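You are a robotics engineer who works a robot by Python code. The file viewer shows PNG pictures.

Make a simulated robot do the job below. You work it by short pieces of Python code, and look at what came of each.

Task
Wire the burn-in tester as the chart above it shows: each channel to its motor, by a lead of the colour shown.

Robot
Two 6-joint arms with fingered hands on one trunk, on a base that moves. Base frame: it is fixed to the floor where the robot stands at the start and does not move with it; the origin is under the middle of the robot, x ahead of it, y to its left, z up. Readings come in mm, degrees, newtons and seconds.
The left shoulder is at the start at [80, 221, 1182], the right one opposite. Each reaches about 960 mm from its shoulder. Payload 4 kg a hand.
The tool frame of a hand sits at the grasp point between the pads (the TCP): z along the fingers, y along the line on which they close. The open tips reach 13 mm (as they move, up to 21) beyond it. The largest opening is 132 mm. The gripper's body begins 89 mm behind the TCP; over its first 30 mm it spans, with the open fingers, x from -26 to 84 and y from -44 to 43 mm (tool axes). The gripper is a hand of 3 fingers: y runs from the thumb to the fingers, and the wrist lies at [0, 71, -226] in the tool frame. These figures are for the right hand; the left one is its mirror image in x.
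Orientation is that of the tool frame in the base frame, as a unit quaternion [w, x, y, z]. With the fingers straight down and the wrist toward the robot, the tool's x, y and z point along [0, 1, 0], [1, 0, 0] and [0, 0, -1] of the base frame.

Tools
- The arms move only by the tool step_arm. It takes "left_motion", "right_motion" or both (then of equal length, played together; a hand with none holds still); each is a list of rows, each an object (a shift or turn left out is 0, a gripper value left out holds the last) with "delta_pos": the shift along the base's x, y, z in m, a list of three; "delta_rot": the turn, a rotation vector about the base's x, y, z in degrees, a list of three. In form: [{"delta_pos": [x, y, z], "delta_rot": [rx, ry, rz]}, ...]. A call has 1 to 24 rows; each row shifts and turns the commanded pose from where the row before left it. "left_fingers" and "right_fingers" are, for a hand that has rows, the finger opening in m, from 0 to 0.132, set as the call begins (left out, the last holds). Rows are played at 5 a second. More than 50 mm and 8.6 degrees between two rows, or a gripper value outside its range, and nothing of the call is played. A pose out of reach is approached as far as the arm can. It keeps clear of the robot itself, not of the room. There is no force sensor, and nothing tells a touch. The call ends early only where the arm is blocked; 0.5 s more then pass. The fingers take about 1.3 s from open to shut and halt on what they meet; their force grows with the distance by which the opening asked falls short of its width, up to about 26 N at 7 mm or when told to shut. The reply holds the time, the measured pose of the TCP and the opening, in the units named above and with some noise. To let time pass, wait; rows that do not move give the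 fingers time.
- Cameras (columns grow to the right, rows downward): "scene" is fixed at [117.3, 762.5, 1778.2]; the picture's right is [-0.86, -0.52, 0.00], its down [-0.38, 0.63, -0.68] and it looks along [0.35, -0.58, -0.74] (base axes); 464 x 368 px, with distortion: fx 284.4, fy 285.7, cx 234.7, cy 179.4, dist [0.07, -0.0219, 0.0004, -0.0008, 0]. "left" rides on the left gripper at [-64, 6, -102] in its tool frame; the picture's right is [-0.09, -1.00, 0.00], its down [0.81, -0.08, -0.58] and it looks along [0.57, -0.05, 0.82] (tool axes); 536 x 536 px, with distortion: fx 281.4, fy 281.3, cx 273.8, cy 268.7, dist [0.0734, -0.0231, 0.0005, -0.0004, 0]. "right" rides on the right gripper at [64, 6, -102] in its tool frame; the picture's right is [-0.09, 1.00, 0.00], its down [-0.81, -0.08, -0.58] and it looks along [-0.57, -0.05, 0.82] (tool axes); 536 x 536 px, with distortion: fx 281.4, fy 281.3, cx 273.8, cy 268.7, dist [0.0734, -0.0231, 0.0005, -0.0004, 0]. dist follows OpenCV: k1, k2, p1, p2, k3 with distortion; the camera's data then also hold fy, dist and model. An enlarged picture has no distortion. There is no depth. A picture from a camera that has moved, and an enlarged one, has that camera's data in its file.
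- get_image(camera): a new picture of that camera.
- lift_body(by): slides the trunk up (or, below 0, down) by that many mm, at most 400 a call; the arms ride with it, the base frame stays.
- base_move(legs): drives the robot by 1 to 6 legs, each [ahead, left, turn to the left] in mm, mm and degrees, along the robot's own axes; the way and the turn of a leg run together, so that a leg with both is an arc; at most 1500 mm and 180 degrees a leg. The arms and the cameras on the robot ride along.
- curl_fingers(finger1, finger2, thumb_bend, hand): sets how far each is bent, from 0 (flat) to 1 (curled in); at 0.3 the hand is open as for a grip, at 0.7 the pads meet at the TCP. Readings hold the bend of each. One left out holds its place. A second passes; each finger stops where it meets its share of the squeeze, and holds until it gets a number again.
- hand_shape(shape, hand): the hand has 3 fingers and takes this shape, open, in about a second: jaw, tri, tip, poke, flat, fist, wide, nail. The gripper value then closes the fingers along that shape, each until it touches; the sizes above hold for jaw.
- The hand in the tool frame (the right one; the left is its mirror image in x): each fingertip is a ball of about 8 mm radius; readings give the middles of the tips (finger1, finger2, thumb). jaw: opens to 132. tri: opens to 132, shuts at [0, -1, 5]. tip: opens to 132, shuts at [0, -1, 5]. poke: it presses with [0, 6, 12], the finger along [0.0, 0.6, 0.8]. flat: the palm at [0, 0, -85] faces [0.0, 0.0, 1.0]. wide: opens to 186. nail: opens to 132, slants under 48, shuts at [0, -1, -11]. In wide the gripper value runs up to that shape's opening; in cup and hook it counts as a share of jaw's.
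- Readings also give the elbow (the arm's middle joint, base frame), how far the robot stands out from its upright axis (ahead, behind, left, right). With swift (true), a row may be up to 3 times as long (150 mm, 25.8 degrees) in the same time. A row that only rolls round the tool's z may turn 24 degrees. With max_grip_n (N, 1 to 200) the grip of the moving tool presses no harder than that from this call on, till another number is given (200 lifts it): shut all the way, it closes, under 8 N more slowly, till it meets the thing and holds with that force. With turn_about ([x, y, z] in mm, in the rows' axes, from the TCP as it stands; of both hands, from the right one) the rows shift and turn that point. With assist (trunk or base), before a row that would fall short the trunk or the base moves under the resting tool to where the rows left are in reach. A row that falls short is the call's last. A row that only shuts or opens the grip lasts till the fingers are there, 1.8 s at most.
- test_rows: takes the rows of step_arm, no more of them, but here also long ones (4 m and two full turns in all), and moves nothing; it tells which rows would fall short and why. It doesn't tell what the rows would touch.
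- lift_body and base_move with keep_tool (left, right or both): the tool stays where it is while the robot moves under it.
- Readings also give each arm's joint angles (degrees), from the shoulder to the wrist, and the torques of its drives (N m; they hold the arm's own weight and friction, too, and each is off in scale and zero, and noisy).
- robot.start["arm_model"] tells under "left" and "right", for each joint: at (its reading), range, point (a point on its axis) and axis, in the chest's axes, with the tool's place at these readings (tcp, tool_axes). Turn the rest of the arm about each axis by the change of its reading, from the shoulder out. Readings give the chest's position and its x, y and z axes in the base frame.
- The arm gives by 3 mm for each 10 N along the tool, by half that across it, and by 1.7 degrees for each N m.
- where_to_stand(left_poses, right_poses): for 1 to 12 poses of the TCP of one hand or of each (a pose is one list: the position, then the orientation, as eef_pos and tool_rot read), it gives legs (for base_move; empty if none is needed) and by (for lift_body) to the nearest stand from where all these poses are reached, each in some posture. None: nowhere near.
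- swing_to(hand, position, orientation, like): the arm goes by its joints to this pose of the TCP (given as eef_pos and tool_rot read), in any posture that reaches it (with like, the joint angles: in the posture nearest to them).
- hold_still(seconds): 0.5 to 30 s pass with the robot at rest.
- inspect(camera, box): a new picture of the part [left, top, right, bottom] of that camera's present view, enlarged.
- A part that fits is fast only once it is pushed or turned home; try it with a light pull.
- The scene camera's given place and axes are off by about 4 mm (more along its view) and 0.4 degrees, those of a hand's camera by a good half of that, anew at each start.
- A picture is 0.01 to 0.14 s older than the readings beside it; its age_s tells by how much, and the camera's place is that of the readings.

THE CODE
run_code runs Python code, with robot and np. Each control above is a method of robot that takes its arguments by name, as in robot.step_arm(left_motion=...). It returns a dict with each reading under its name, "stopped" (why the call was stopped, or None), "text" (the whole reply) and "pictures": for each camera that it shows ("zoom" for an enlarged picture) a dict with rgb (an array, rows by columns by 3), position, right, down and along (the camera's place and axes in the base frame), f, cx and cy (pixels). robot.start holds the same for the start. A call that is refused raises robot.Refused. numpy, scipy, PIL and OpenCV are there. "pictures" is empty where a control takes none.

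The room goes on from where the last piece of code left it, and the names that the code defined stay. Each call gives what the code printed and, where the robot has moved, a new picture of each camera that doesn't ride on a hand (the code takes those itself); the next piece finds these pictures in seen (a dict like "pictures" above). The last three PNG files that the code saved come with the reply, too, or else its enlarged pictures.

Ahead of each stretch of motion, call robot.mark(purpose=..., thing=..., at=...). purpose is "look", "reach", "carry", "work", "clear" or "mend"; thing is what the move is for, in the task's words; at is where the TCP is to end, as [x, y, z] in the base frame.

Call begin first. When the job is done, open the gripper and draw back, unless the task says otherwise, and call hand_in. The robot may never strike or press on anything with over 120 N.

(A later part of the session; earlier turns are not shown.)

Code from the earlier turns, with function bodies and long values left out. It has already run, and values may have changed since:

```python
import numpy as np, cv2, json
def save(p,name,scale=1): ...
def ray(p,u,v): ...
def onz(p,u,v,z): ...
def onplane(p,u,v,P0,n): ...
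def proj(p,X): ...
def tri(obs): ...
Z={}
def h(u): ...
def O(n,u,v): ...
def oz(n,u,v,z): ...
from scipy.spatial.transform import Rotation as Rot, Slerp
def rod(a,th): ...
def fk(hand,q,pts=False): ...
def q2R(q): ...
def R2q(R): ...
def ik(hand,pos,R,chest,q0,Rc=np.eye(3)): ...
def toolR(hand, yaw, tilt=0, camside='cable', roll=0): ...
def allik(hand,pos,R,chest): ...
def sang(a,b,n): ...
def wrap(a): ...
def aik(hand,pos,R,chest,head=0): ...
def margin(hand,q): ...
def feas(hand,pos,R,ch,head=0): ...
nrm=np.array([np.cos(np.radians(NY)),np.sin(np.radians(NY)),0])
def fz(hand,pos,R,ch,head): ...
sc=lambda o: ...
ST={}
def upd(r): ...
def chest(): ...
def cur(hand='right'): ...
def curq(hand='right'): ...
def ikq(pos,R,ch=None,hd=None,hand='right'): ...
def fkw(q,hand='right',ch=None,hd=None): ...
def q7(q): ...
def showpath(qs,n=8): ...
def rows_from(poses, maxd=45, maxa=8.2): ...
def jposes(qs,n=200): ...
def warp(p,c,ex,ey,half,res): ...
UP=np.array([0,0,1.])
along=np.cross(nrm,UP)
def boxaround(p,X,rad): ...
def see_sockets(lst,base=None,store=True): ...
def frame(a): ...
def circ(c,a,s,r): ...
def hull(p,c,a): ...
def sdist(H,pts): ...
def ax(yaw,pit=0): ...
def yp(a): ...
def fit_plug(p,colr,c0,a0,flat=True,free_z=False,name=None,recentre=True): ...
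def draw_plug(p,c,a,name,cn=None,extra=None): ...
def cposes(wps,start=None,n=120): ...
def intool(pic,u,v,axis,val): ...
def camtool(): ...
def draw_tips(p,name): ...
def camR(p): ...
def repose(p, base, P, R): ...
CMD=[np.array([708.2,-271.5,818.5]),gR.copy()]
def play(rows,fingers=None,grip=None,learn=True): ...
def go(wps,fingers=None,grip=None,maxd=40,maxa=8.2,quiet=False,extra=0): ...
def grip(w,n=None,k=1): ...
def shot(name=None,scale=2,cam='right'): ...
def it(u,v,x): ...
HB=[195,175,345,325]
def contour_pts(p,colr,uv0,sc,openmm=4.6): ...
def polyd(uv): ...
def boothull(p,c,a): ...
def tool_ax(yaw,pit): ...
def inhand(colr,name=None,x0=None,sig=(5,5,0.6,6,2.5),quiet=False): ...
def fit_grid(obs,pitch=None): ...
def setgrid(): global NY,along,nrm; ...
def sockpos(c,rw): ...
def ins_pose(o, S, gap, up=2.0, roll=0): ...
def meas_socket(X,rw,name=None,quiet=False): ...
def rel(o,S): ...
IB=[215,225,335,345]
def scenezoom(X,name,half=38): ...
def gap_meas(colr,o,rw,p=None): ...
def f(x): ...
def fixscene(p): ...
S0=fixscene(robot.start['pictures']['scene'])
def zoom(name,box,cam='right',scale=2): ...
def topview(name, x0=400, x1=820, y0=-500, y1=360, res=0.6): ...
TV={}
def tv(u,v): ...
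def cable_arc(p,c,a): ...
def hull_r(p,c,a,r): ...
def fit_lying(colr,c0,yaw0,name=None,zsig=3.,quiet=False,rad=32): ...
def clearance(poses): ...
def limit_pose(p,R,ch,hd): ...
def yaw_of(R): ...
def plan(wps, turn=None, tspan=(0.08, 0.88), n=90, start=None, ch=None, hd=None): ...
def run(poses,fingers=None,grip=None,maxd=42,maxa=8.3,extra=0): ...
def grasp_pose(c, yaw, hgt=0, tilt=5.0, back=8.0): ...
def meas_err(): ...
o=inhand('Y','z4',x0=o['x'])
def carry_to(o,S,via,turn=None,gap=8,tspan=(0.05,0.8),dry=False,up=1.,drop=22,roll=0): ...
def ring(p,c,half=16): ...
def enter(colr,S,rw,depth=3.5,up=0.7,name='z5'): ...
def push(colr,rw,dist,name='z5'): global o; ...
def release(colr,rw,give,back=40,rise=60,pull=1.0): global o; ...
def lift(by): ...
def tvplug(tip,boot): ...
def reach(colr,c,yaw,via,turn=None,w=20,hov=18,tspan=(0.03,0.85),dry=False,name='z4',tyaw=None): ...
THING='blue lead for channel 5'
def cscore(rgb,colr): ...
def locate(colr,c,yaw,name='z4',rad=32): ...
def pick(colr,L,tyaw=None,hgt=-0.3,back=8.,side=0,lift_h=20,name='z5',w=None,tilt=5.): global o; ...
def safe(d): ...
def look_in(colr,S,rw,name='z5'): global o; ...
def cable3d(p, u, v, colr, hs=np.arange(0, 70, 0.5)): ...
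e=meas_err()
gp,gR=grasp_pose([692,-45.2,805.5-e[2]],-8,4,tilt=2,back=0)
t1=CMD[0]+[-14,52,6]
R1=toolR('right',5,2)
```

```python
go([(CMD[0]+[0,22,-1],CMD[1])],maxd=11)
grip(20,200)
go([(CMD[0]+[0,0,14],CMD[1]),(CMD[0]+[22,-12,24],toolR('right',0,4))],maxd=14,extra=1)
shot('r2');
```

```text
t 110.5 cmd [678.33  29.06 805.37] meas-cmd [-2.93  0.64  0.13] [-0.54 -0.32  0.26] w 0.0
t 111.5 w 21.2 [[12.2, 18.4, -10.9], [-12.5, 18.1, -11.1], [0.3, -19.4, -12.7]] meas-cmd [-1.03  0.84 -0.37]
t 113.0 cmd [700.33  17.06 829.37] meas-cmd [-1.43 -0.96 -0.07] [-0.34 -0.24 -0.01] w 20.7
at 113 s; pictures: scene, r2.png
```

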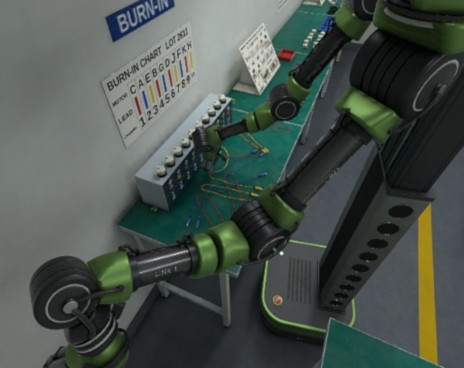

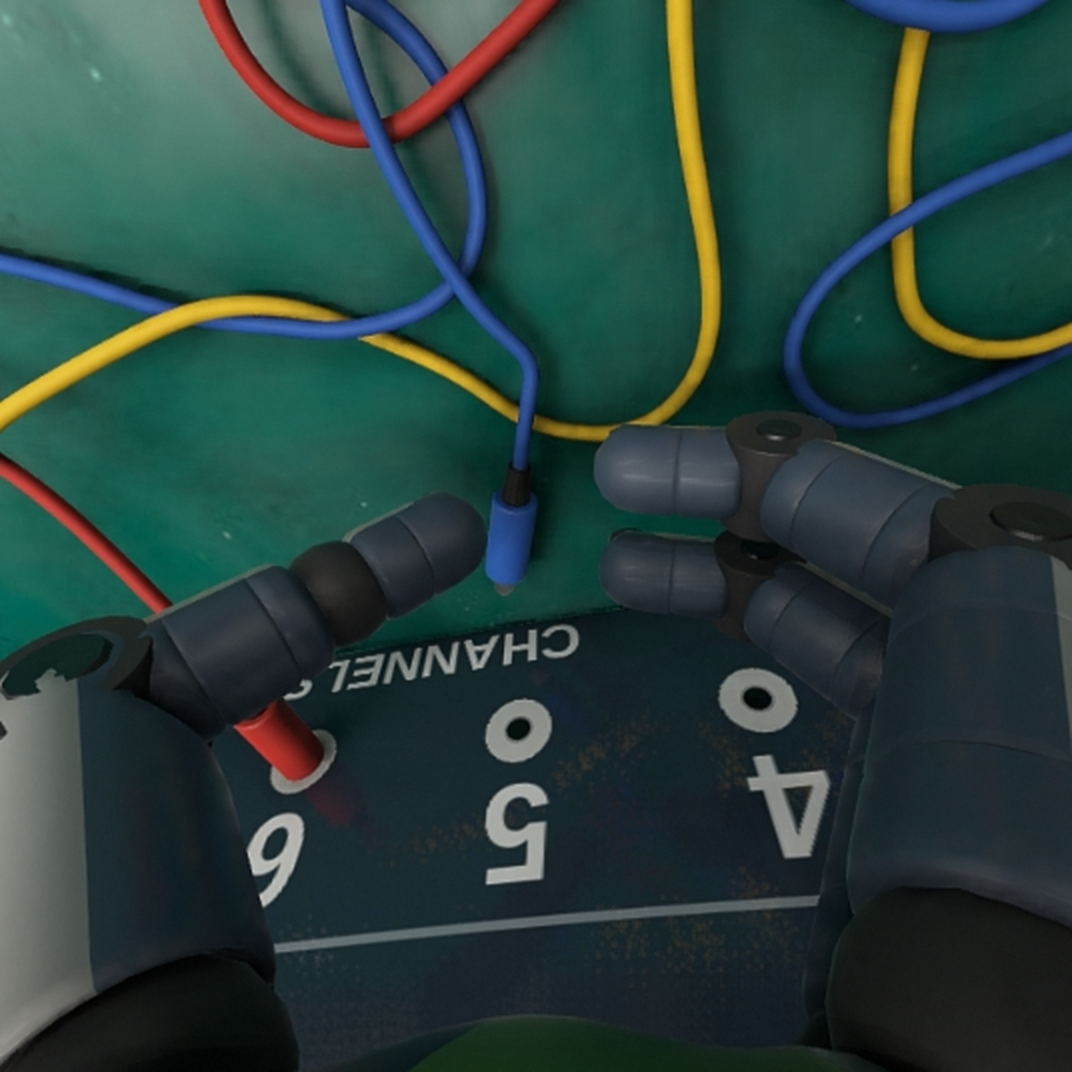

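```python
def pick(colr,L,tyaw=None,hgt=-1.5,back=6.,side=0,lift_h=20,name='z5',w=None,tilt=4.,n=12,over=None):
    global o
    yaw=L['yaw'] if tyaw is None else tyaw
    gp,gR=grasp_pose(L['c']+side*np.cross(UP,ax(yaw)),yaw,hgt,back=back,tilt=tilt);tq0=ST['right_joint torques'][3]
    print('clearance',clearance([(gp,gR)]))
    wps=[(gp,gR)]
    if np.linalg.norm((gp-CMD[0])[:2])>4: wps=[(gp+UP*min(14,CMD[0][2]-gp[2]),gR)]+wps
    go(wps,maxd=8,quiet=True,fingers=w);e=meas_err();print('down: z %.1f'%(CMD[0][2]+e[2]),'elbow torque change %.1f'%(ST['right_joint torques'][3]-tq0),e)
    zoom('z3',HB)
    grip(0,n)
    robot.mark(purpose='carry',thing=THING,at=(CMD[0]+lift_h*UP).tolist())
    go([(CMD[0]+UP*lift_h,CMD[1])],maxd=7,quiet=True);print('w',ST['right_gripper_width'],ST['right_fingertips'])
    o=inhand(colr,name,x0=[-6.5,-1,-8,-3.5,tilt]);return o
L=locate('B',[728,5],-12)
robot.mark(purpose='mend',thing=THING,at=grasp_pose(L['c'],L['yaw'])[0].tolist())
if L['inl']>0.7 and clearance([grasp_pose(L['c'],L['yaw']+3,0,4,6)])[0]>3: pick('B',L,tyaw=L['yaw']+3)
else: print(clearance([grasp_pose(L['c'],L['yaw']+3,0,4,6)]))
```

```text
lying [728.16   4.54 805.86] yaw -13.4 dr -0.01 inl 0.92 n 235 in tool [-26.13 -12.51  25.39]
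(np.float64(0.7941104526505535), np.float64(799.7383659937235))
at 113 s; pictures: z4.png
```

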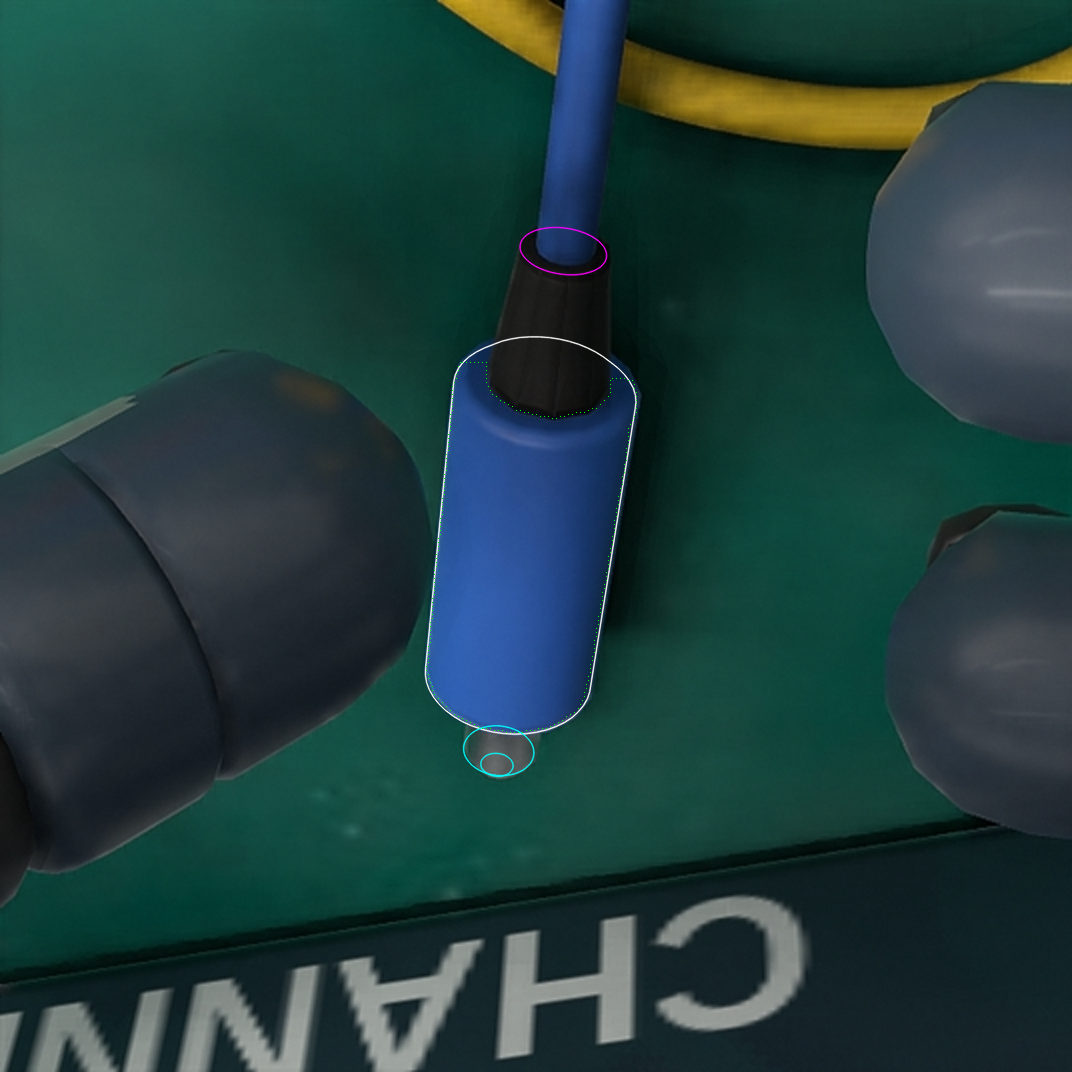

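```python
pick('B',L,tyaw=-5.5);
```

```text
clearance (np.float64(6.064445876454798), np.float64(798.2383659937235))
down: z 811.0 elbow torque change -0.0 [ 0.02  0.17 14.95]
t 116.4 w 0.0 [[12.4, 4.2, -11.2], [-12.5, 3.7, -12.5], [0.4, -2.9, -13.6]] meas-cmd [-0.7   0.44 15.42]
w 0.0 [[12.4, 4.2, -11.2], [-12.5, 3.7, -12.5], [0.4, -2.9, -13.6]]
no plug in hand
at 118 s; pictures: scene, z3.png
```

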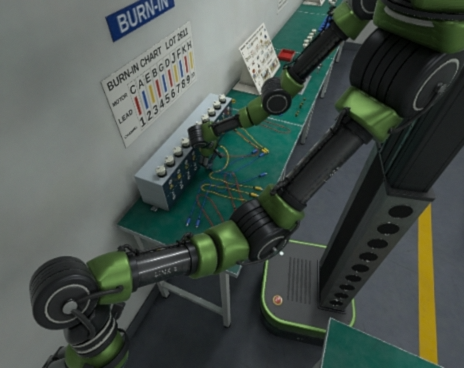

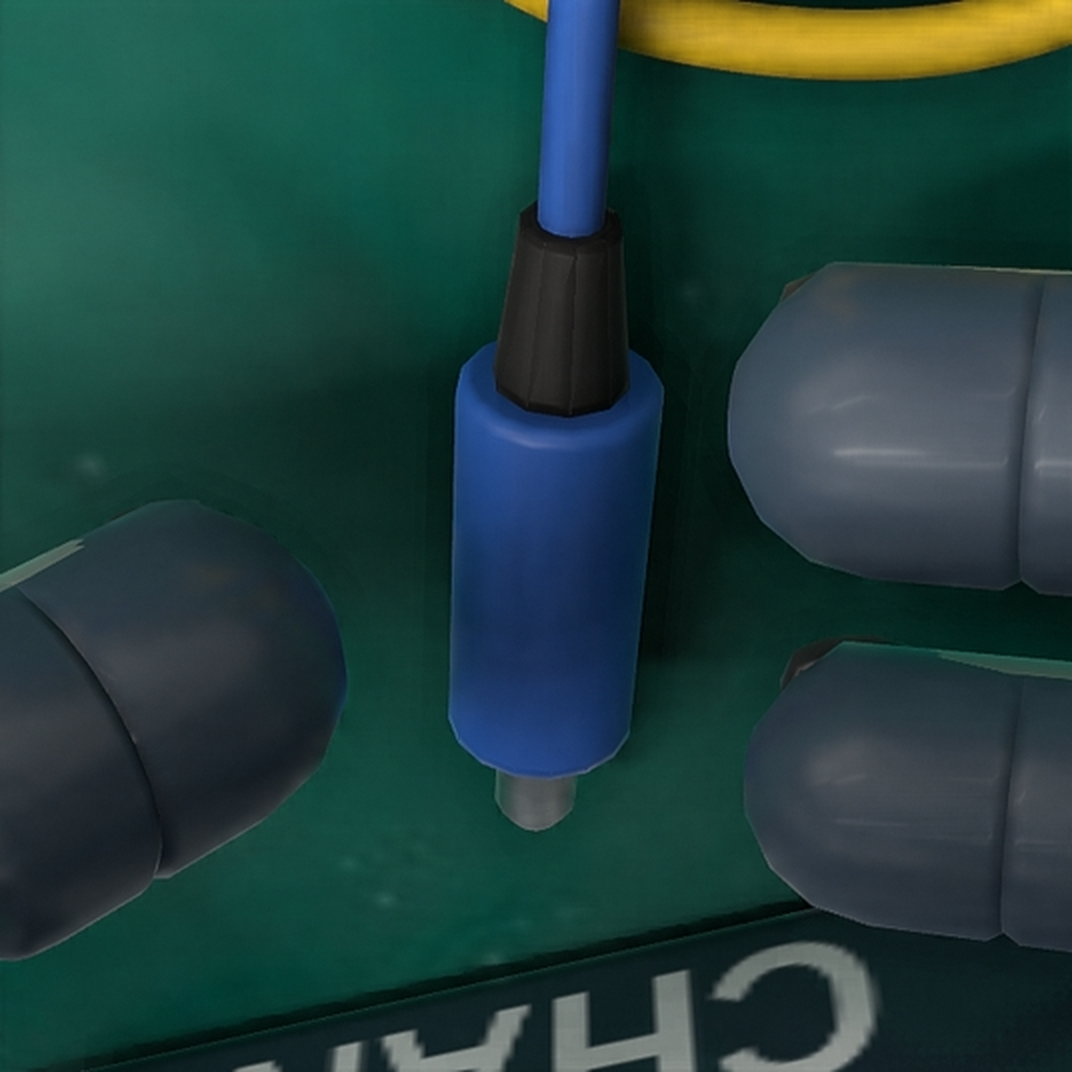

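```python
print(CMD[0],cur()[0],meas_err(),curq(),ST['chest position'])
ch,hd=chest()
for dz in (0,-40,-80): print(dz,ikq(*grasp_pose(L['c'],-5.5,-1.5,4,6),ch+UP*dz,hd))
```

```text
[722.8    5.36 816.08] [720.2   5.6 830.2] [-1.72  0.43 14.45] [ -9.8  28.6  35.7 -34.2 -87.7 -44.4] [122.8, 5.1, 1550.4]
0 None
-40 [ -9.3   29.08  35.41 -33.79 -88.26 -44.92]
-80 [ -9.31  23.9   51.43 -34.08 -97.26 -50.96]
at 120 s; pictures: none, as the robot has not moved
```

```python
def resync():
    e=meas_err();CMD[0]=CMD[0]+e-np.array([-1.2,0.6,0.6])
resync()
def play(rows,fingers=None,grip=None,learn=True):
    kw=dict(right_motion=rows)
    if fingers is not None: kw['right_fingers']=fingers/1000
    if grip is not None: kw['max_grip_n']=grip
    if len(rows)>24:
        play(rows[:len(rows)//2],fingers,grip);return play(rows[len(rows)//2:])
    r=upd(robot.step_arm(**kw))
    for w in rows:
        CMD[0]=CMD[0]+1000*np.array(w.get('delta_pos',[0,0,0]));CMD[1]=Rot.from_rotvec(np.radians(w.get('delta_rot',[0,0,0]))).as_matrix()@CMD[1]
    p,R=cur()
    if r['stopped'] or 'short' in r['text'] or np.linalg.norm(p-CMD[0])>11 or Rot.from_matrix(R@CMD[1].T).magnitude()>0.05:
        print(r['text'][:600],'...',r['text'][-400:]);print('CMD was',CMD[0]);CMD[1]=R;resync();raise RuntimeError('arm did not follow')
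    return r
def lift(by,keep=False):
    c0=np.array(ST['chest position']);p0=cur()[0]
    r=upd(robot.lift_body(by=by,keep_tool='right') if keep else robot.lift_body(by=by))
    print('lift: chest',np.array(ST['chest position'])-c0,'tcp',cur()[0]-p0)
    if not keep: CMD[0]=CMD[0]+UP*by
    print('err',meas_err())
def reachable(p,R):
    q=ikq(p,R);return q is not None and q[2]>33 and margin('right',q)>2
def pick(colr,L,tyaw=None,hgt=-1.5,back=6.,side=0,lift_h=20,name='z5',w=None,tilt=4.,n=12):
    global o
    yaw=L['yaw'] if tyaw is None else tyaw
    gp,gR=grasp_pose(L['c']+side*np.cross(UP,ax(yaw)),yaw,hgt,back=back,tilt=tilt);tq0=ST['right_joint torques'][3]
    assert reachable(gp,gR),'out of reach';assert clearance([(gp,gR)])[0]>2,'panel'
    wps=[(gp,gR)]
    if np.linalg.norm((gp-CMD[0])[:2])>4: wps=[(gp+UP*min(14,CMD[0][2]-gp[2]),gR)]+wps
    go(wps,maxd=8,quiet=True,fingers=w,grip=200 if w else None);e=meas_err();zz=CMD[0][2]+e[2];print('down: z %.1f'%zz,'elbow torque change %.1f'%(ST['right_joint torques'][3]-tq0),e)
    zoom('z3',HB)
    assert zz<800.6,'not down'
    grip(0,n)
    robot.mark(purpose='carry',thing=THING,at=(CMD[0]+lift_h*UP).tolist())
    go([(CMD[0]+UP*lift_h,CMD[1])],maxd=7,quiet=True);print('w',ST['right_gripper_width'],ST['right_fingertips'])
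    o=inhand(colr,name,x0=[-6.5,-1,-8,-3.5,tilt]);return o
robot.mark(purpose='mend',thing=THING,at=grasp_pose(L['c'],L['yaw'])[0].tolist())
lift(-80,True)
go([(CMD[0]-UP*12,CMD[1])],fingers=21,grip=200,maxd=4,extra=1)
L=locate('B',[728,5],-12)
if L['inl']>0.7: pick('B',L,tyaw=-5.5)
```

```text
lift: chest [ -0.1  -1.7 -80.2] tcp [0.1 0.3 0.1]
err [-2.1   0.05  0.85]
t 124.5 cmd [722.28   5.2  817.93] meas-cmd [-2.88 -0.8   1.77] [-0.42 -0.46  0.44] w 19.5
lying [728.26   4.91 803.51] yaw -13.6 dr -0.02 inl 0.91 n 243 in tool [-4.97  0.29 14.8 ]
down: z 797.9 elbow torque change -1.4 [-2.32 -0.33  4.2 ]
t 126.8 w 5.8 [[12.6, 10.5, -8.8], [-12.7, 11.2, -9.8], [0.3, -12.9, -11.2]] meas-cmd [-2.4  -1.03  5.37]
w 7.1 [[11.7, 9.6, -11.8], [-11.8, 10.3, -12.0], [0.1, -11.2, -12.9]]
in hand [-7.46 -2.02 -8.   -4.57  4.48] tip [-29.32  -3.77  -6.28] inl 0.84 n 124
at 128 s; pictures: scene, z4.png, z3.png, z5.png
```

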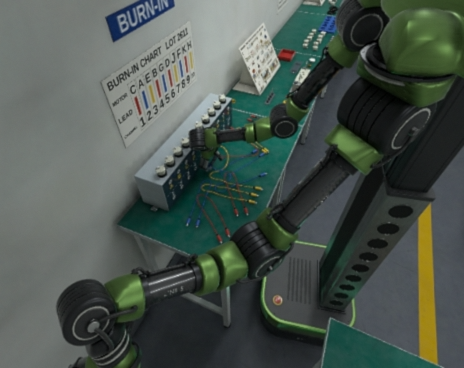

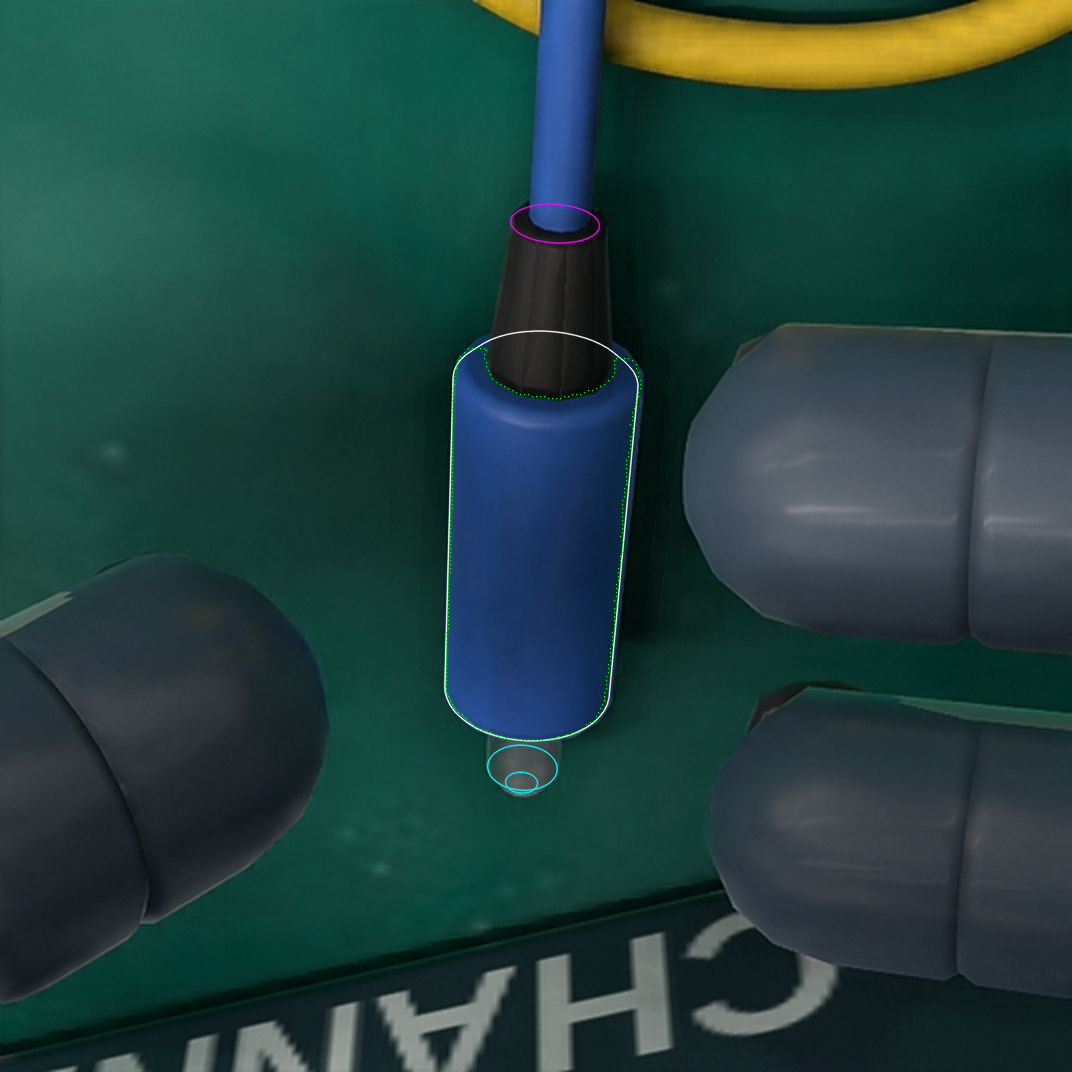

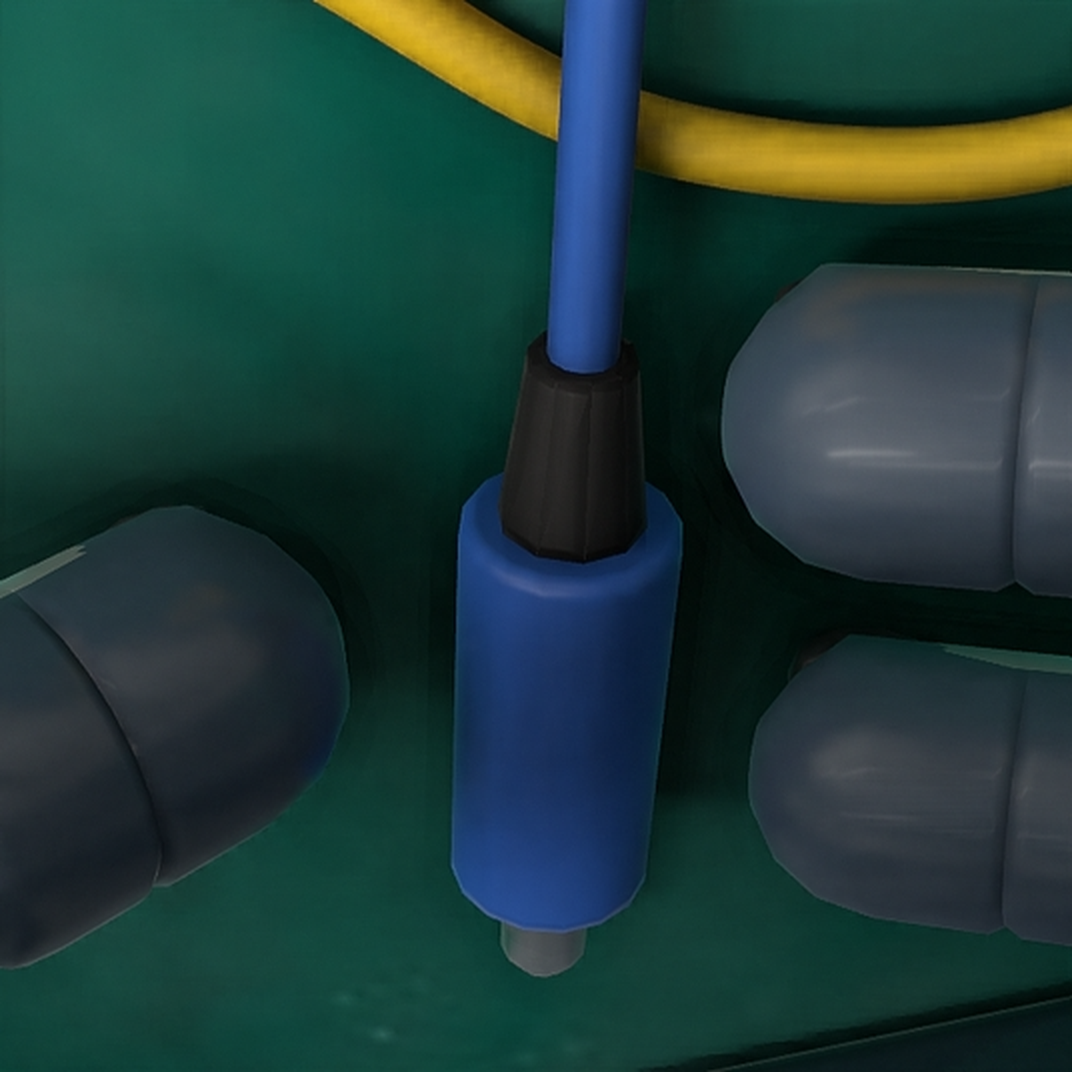

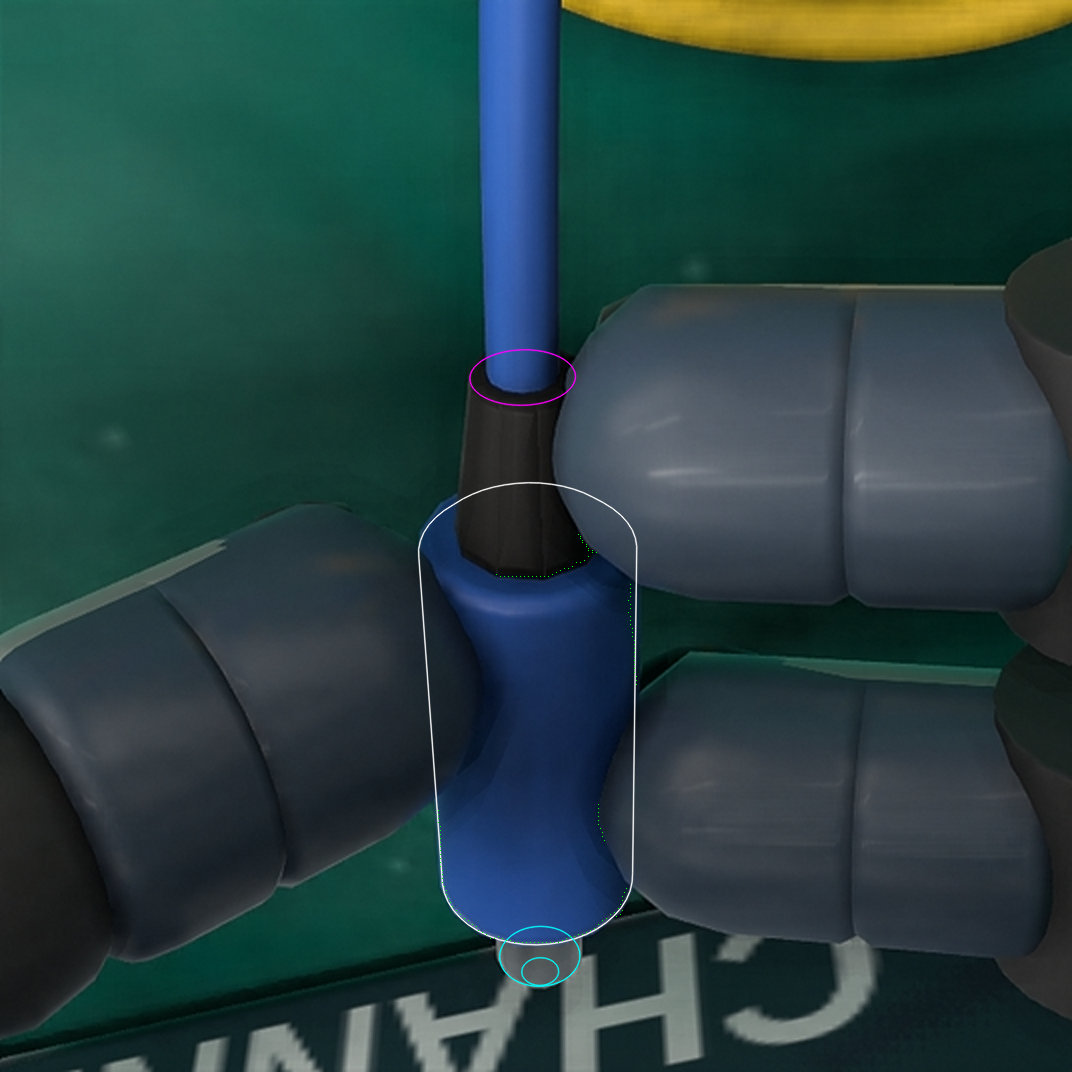

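```python
o=inhand('B',x0=[-7,-1.5,-7.6,-4,4.5]);S=sockpos(5,0)
pp,pR=ins_pose(o,S,8,up=1)
robot.mark(purpose='carry',thing=THING,at=pp.tolist())
go([(pp-6*nrm,pR),(pp,pR)],maxd=8,extra=1)
S,d=look_in('B',S,0,'z4')
if safe(d):
    robot.mark(purpose='work',thing=THING,at=ins_pose(o,S,-9)[0].tolist())
    S2,d=enter('B',S,0)
```

```text
in hand [-7.73 -2.05 -7.65 -4.67  4.15] tip [-29.6   -3.83  -6.06] inl 0.85 n 122
t 129.1 cmd [728.98  -1.54 832.7 ] meas-cmd [-2.58 -1.16  1.9 ] [-0.45 -0.3   0.24] w 7.1
in hand [-7.6  -1.99 -7.69 -4.93  4.42] tip [-29.45  -3.87  -5.99] inl 0.80 n 107
socket moved fwd 1.67 along -0.96 up -1.92  r 8.977 n 492  on plane: along -0.98 up -0.55
tip rel socket: fwd -9.81 along 1.01 up 1.84 axis yaw/pitch 7.3 0.7
t 130.4 cmd [742.05   1.09 830.87] meas-cmd [-3.55 -0.89  1.33] [-0.38 -0.32  0.57] w 7.0
[0.69, 16.45, -1.07, 7.26, -0.66, 0.23, -0.05]
in hand [-7.13 -1.98 -7.67 -4.73  5.63] tip [-28.95  -3.78  -5.51] inl 0.78 n 116
socket moved fwd 0.86 along 0.13 up 0.68  r 9.035 n 369  on plane: along 0.11 up 1.45
tip rel socket: fwd 2.18 along -0.18 up -1.20 axis yaw/pitch 7.8 -0.5
at 130 s; pictures: scene, z4.png, z5.png
```

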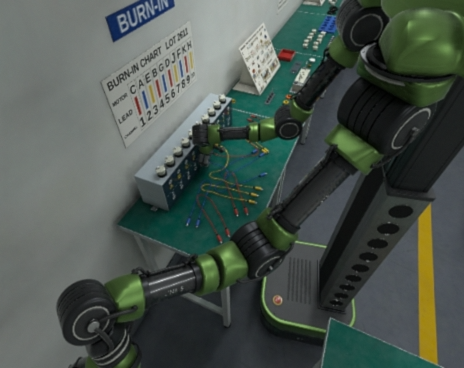

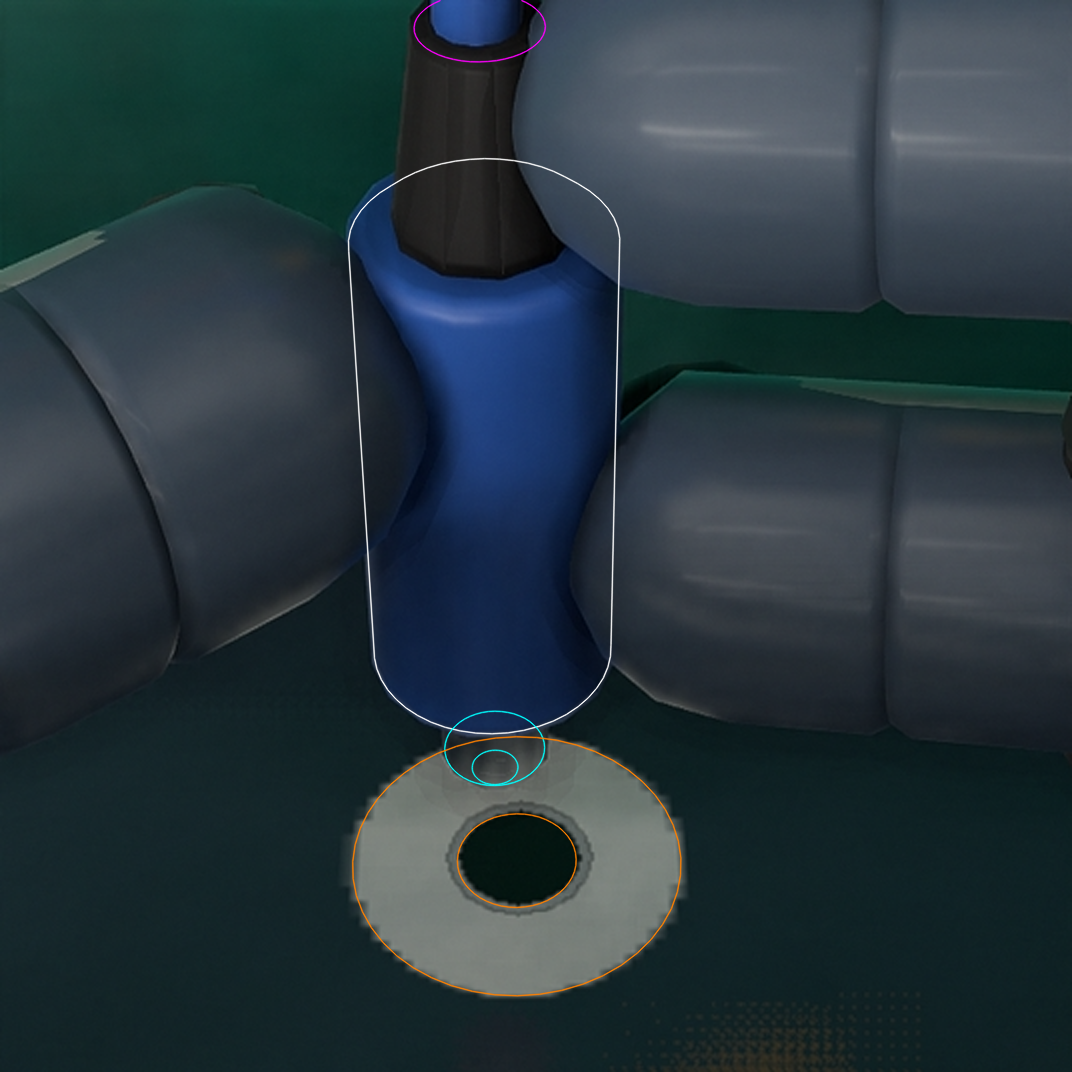

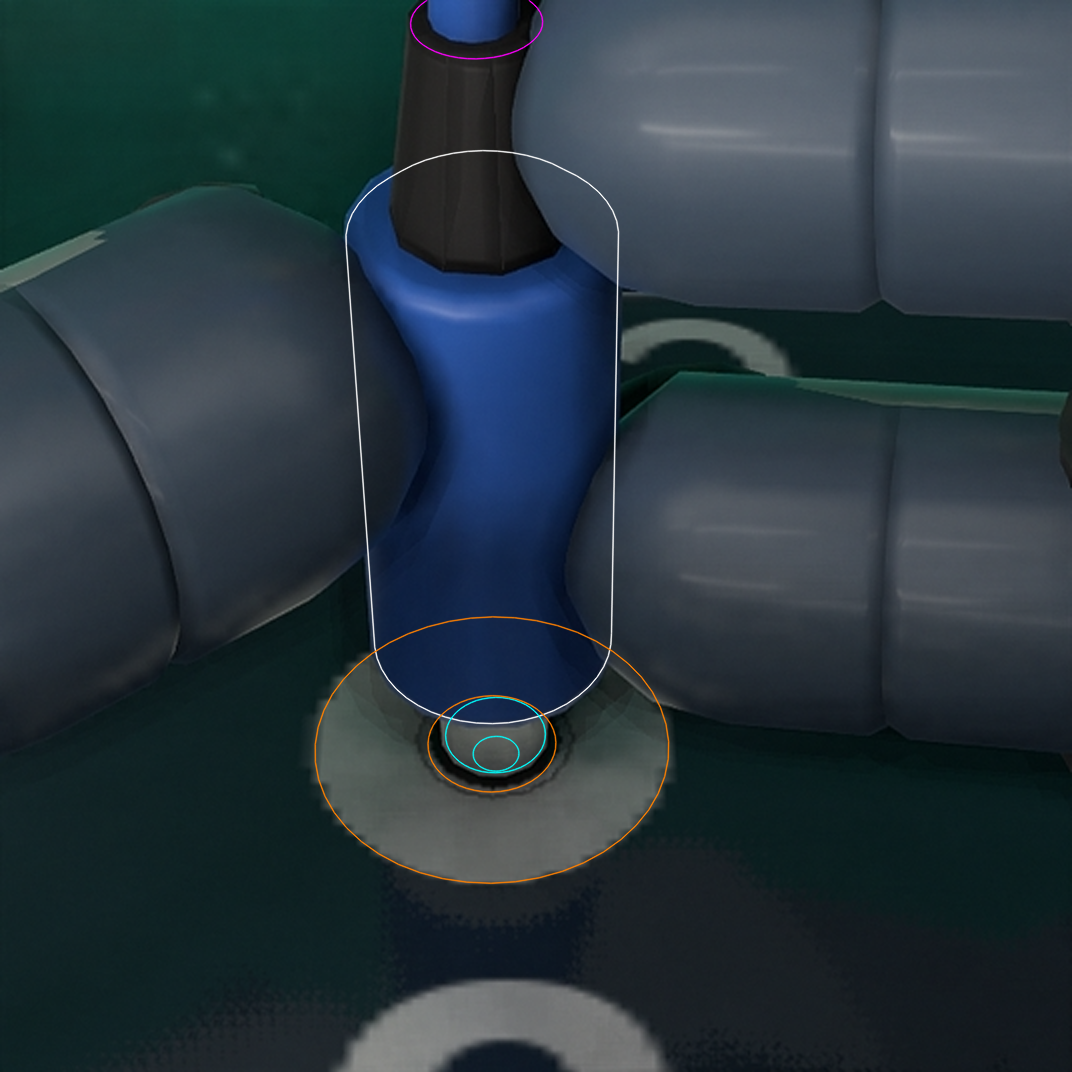

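```python
def push(colr,rw,d,over=6.0,name='z5'):
    global o
    dist=9-min(d@nrm,1.6)+over;n=max(2,int(np.ceil(dist/2.8)));cor=-0.5*(d-nrm*(d@nrm))
    r=play([{'delta_pos':((nrm*0.3+cor)/1000).tolist()}]+[{'delta_pos':(nrm*(dist-0.3)/n/1000).tolist()}]*n+[{'delta_pos':[0,0,0]}],0,200)
    e=meas_err();print('t %.1f give %.1f'%(r['time'],-e@nrm),ST['right_joint torques'],'w',ST['right_gripper_width'])
    o=inhand(colr,None,x0=o['x']) or o
    return gap_meas(colr,o,rw,zoom(name,IB)),over
def release(colr,rw,over,back=40,rise=60,pull=1.5,sidev=0):
    global o
    go([(CMD[0]-(over+pull)*nrm,CMD[1])],maxd=4,quiet=True);print('pull',ST['right_joint torques'])
    o=inhand(colr,None,x0=o['x'],quiet=True) or o;g=gap_meas(colr,o,rw)
    if g>1.3: zoom('z5',IB);raise RuntimeError('came loose?')
    end=CMD[0]-back*nrm+rise*UP+sidev*along
    robot.mark(purpose='clear',thing=THING,at=end.tolist())
    play([{'delta_pos':[0,0,0]}],21,200)
    go([(CMD[0]-4*nrm+20*UP,CMD[1]),(end,CMD[1])],maxd=22)
g,over=push('B',0,d)
if g<1.0:
    release('B',0,over);shot('r2');topview('top',res=0.55)
```

```text
t 132.0 give 6.6 [1.12, 22.52, -0.55, 9.28, -1.68, 1.92, 0.82] w 6.4
in hand [-5.81 -1.23 -7.77 -4.36  4.06] tip [-27.69  -2.9   -6.21] inl 0.54 n 100
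gap barrel to panel 0.45 mm (edge -0.10, contrast 5.05)
pull [0.73, 12.64, -0.26, 5.93, -0.32, -0.43, -0.29]
gap barrel to panel 0.65 mm (edge -0.00, contrast 5.80)
t 135.7 cmd [708.26  -3.51 891.47] meas-cmd [-1.86  0.51  0.33] [-0.37 -0.32  0.46] w 20.9
at 136 s; pictures: scene, z5.png, r2.png, top.png
```

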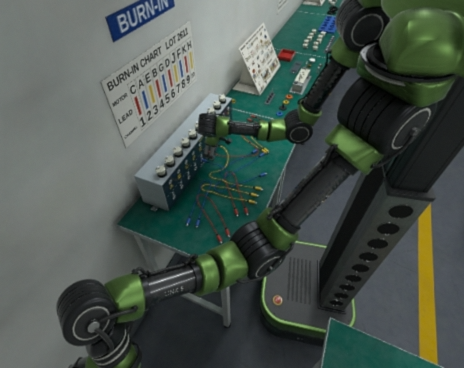

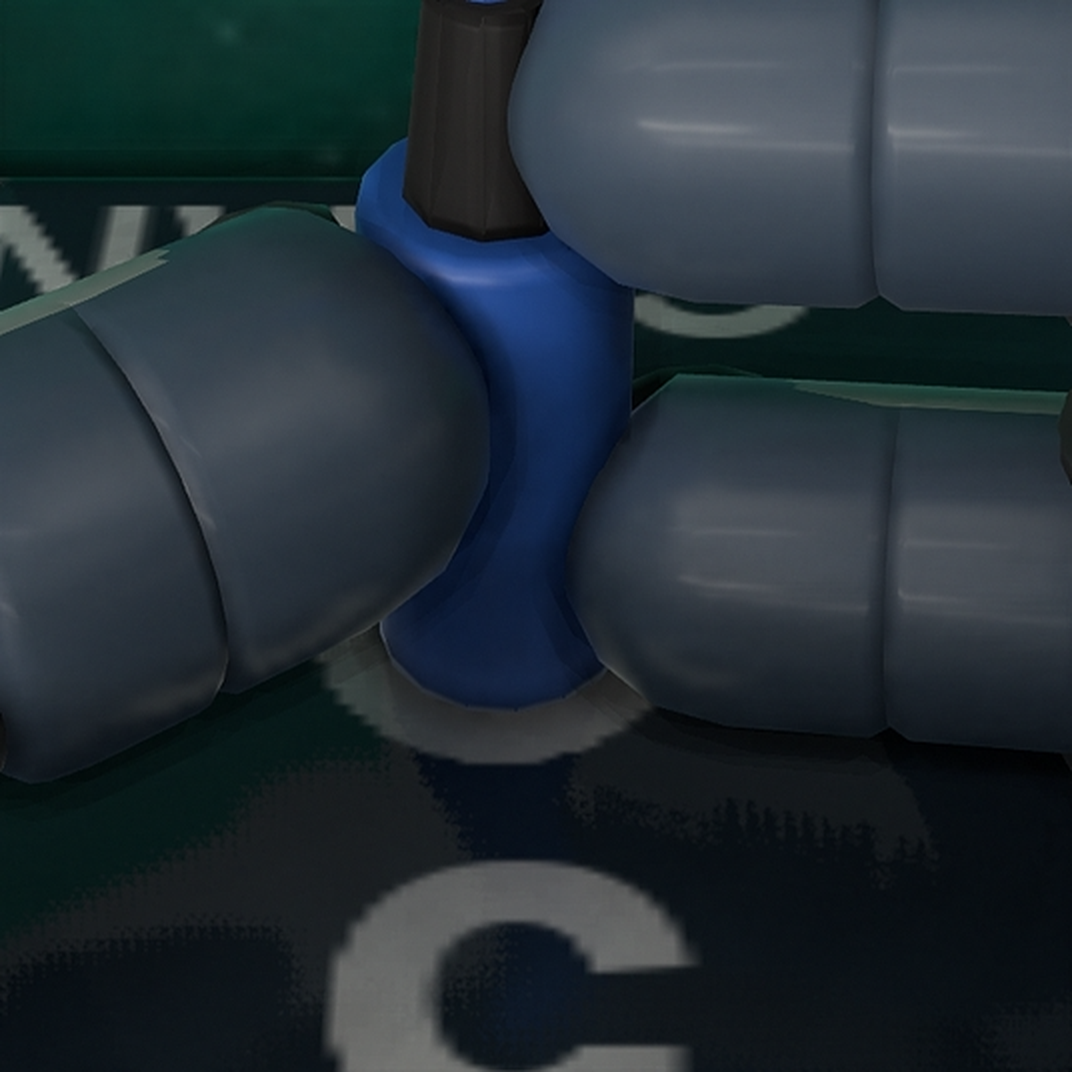

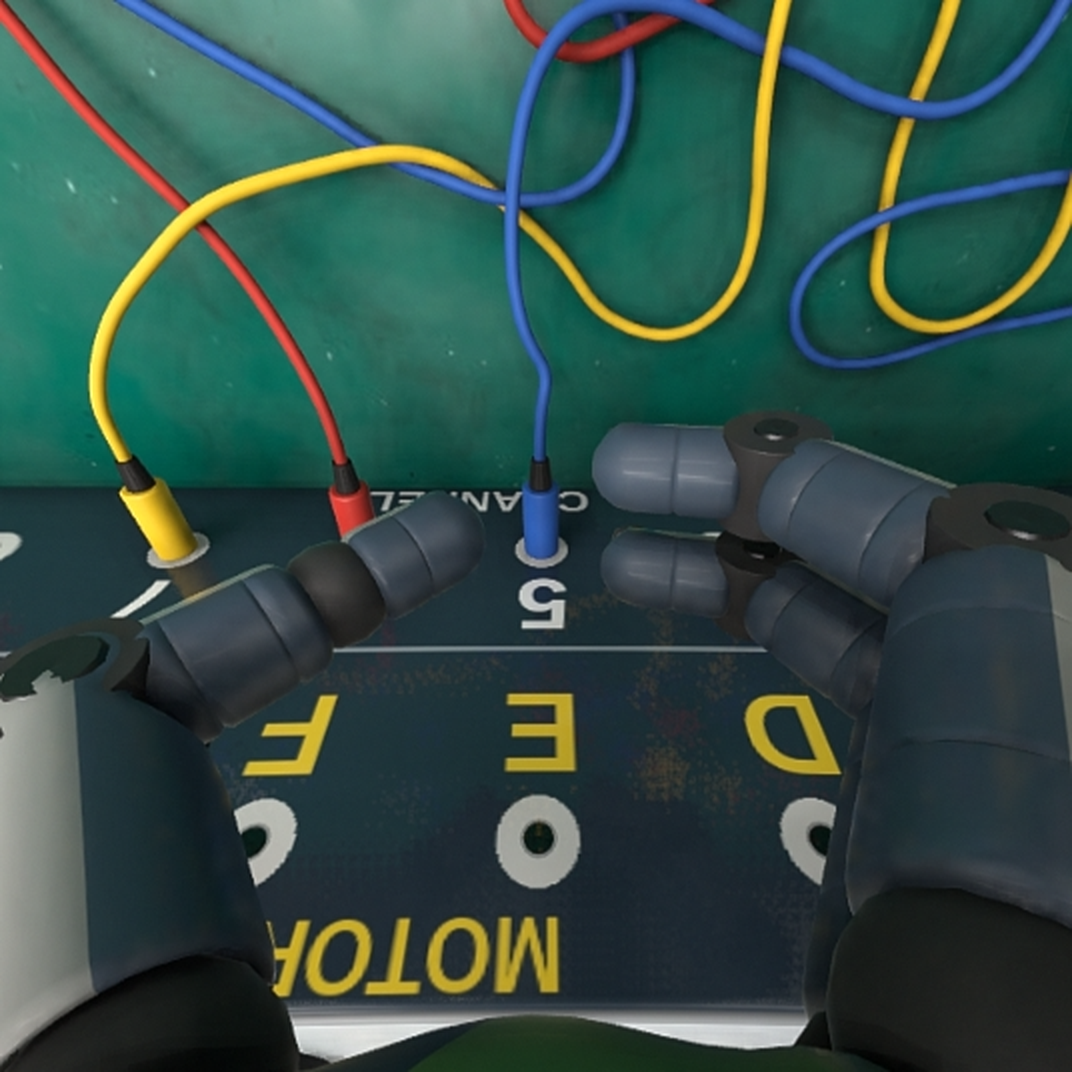

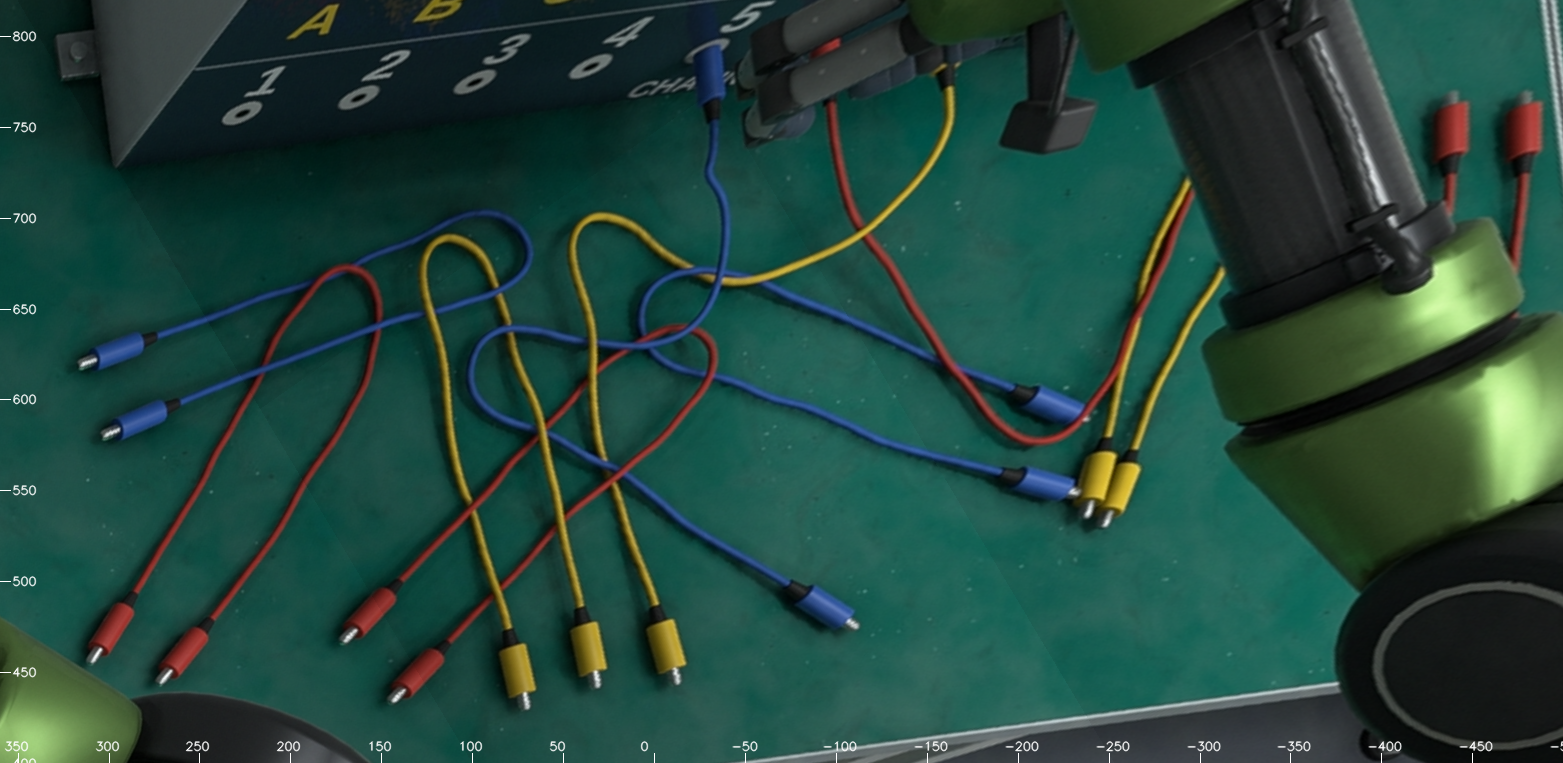

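```python
THING='yellow lead for channel 3';Q6=-108.
def reach(colr,c,yaw,via,turn=None,w=20,hov=18,tspan=(0.03,0.85),dry=False,name='z4',tyaw=None,back=6.,tilt=4.):
    gp,gR=grasp_pose(c,yaw if tyaw is None else tyaw,hov,tilt,back)
    assert reachable(gp-UP*(hov+3),gR),'grasp out of reach'
    ps=plan(list(via)+[gp+UP*30,(gp,gR)],turn=turn,tspan=tspan)
    assert ps is not None
    if dry: return ps
    robot.mark(purpose='reach',thing=THING,at=(gp-UP*hov).tolist())
    run(ps,fingers=w,grip=200,extra=1)
    L=locate(colr,c,yaw,name);print(meas_err());return L
c,yw=tvplug((597,689),(585,606));print(c,yw)
L=reach('Y',c,yw,[[590,10,900]],turn=-180,w=17);shot('r2');
```

```text
[463.38  34.88 805.5 ] -171.77327753589182
plan: turn -184, margin 7 jump 4, most lean 34, end off 0.0, clearance 29, lowest 817 [-12. -17. 103.  39. -74. 109.]
t 142.1 rows 26 cmd [468.79  35.36 815.22] meas-cmd [-2.19 -0.96 -0.32] [-0.04  0.14  0.73] w 17.4 [-12. -17. 104.  39. -75. 109.]
lying [463.75  40.54 805.58] yaw -167.1 dr 0.25 inl 0.96 n 262 in tool [-3.56 -5.85  9.91]
[-2.42 -0.7  -0.03]
at 142 s; pictures: scene, z4.png, r2.png
```

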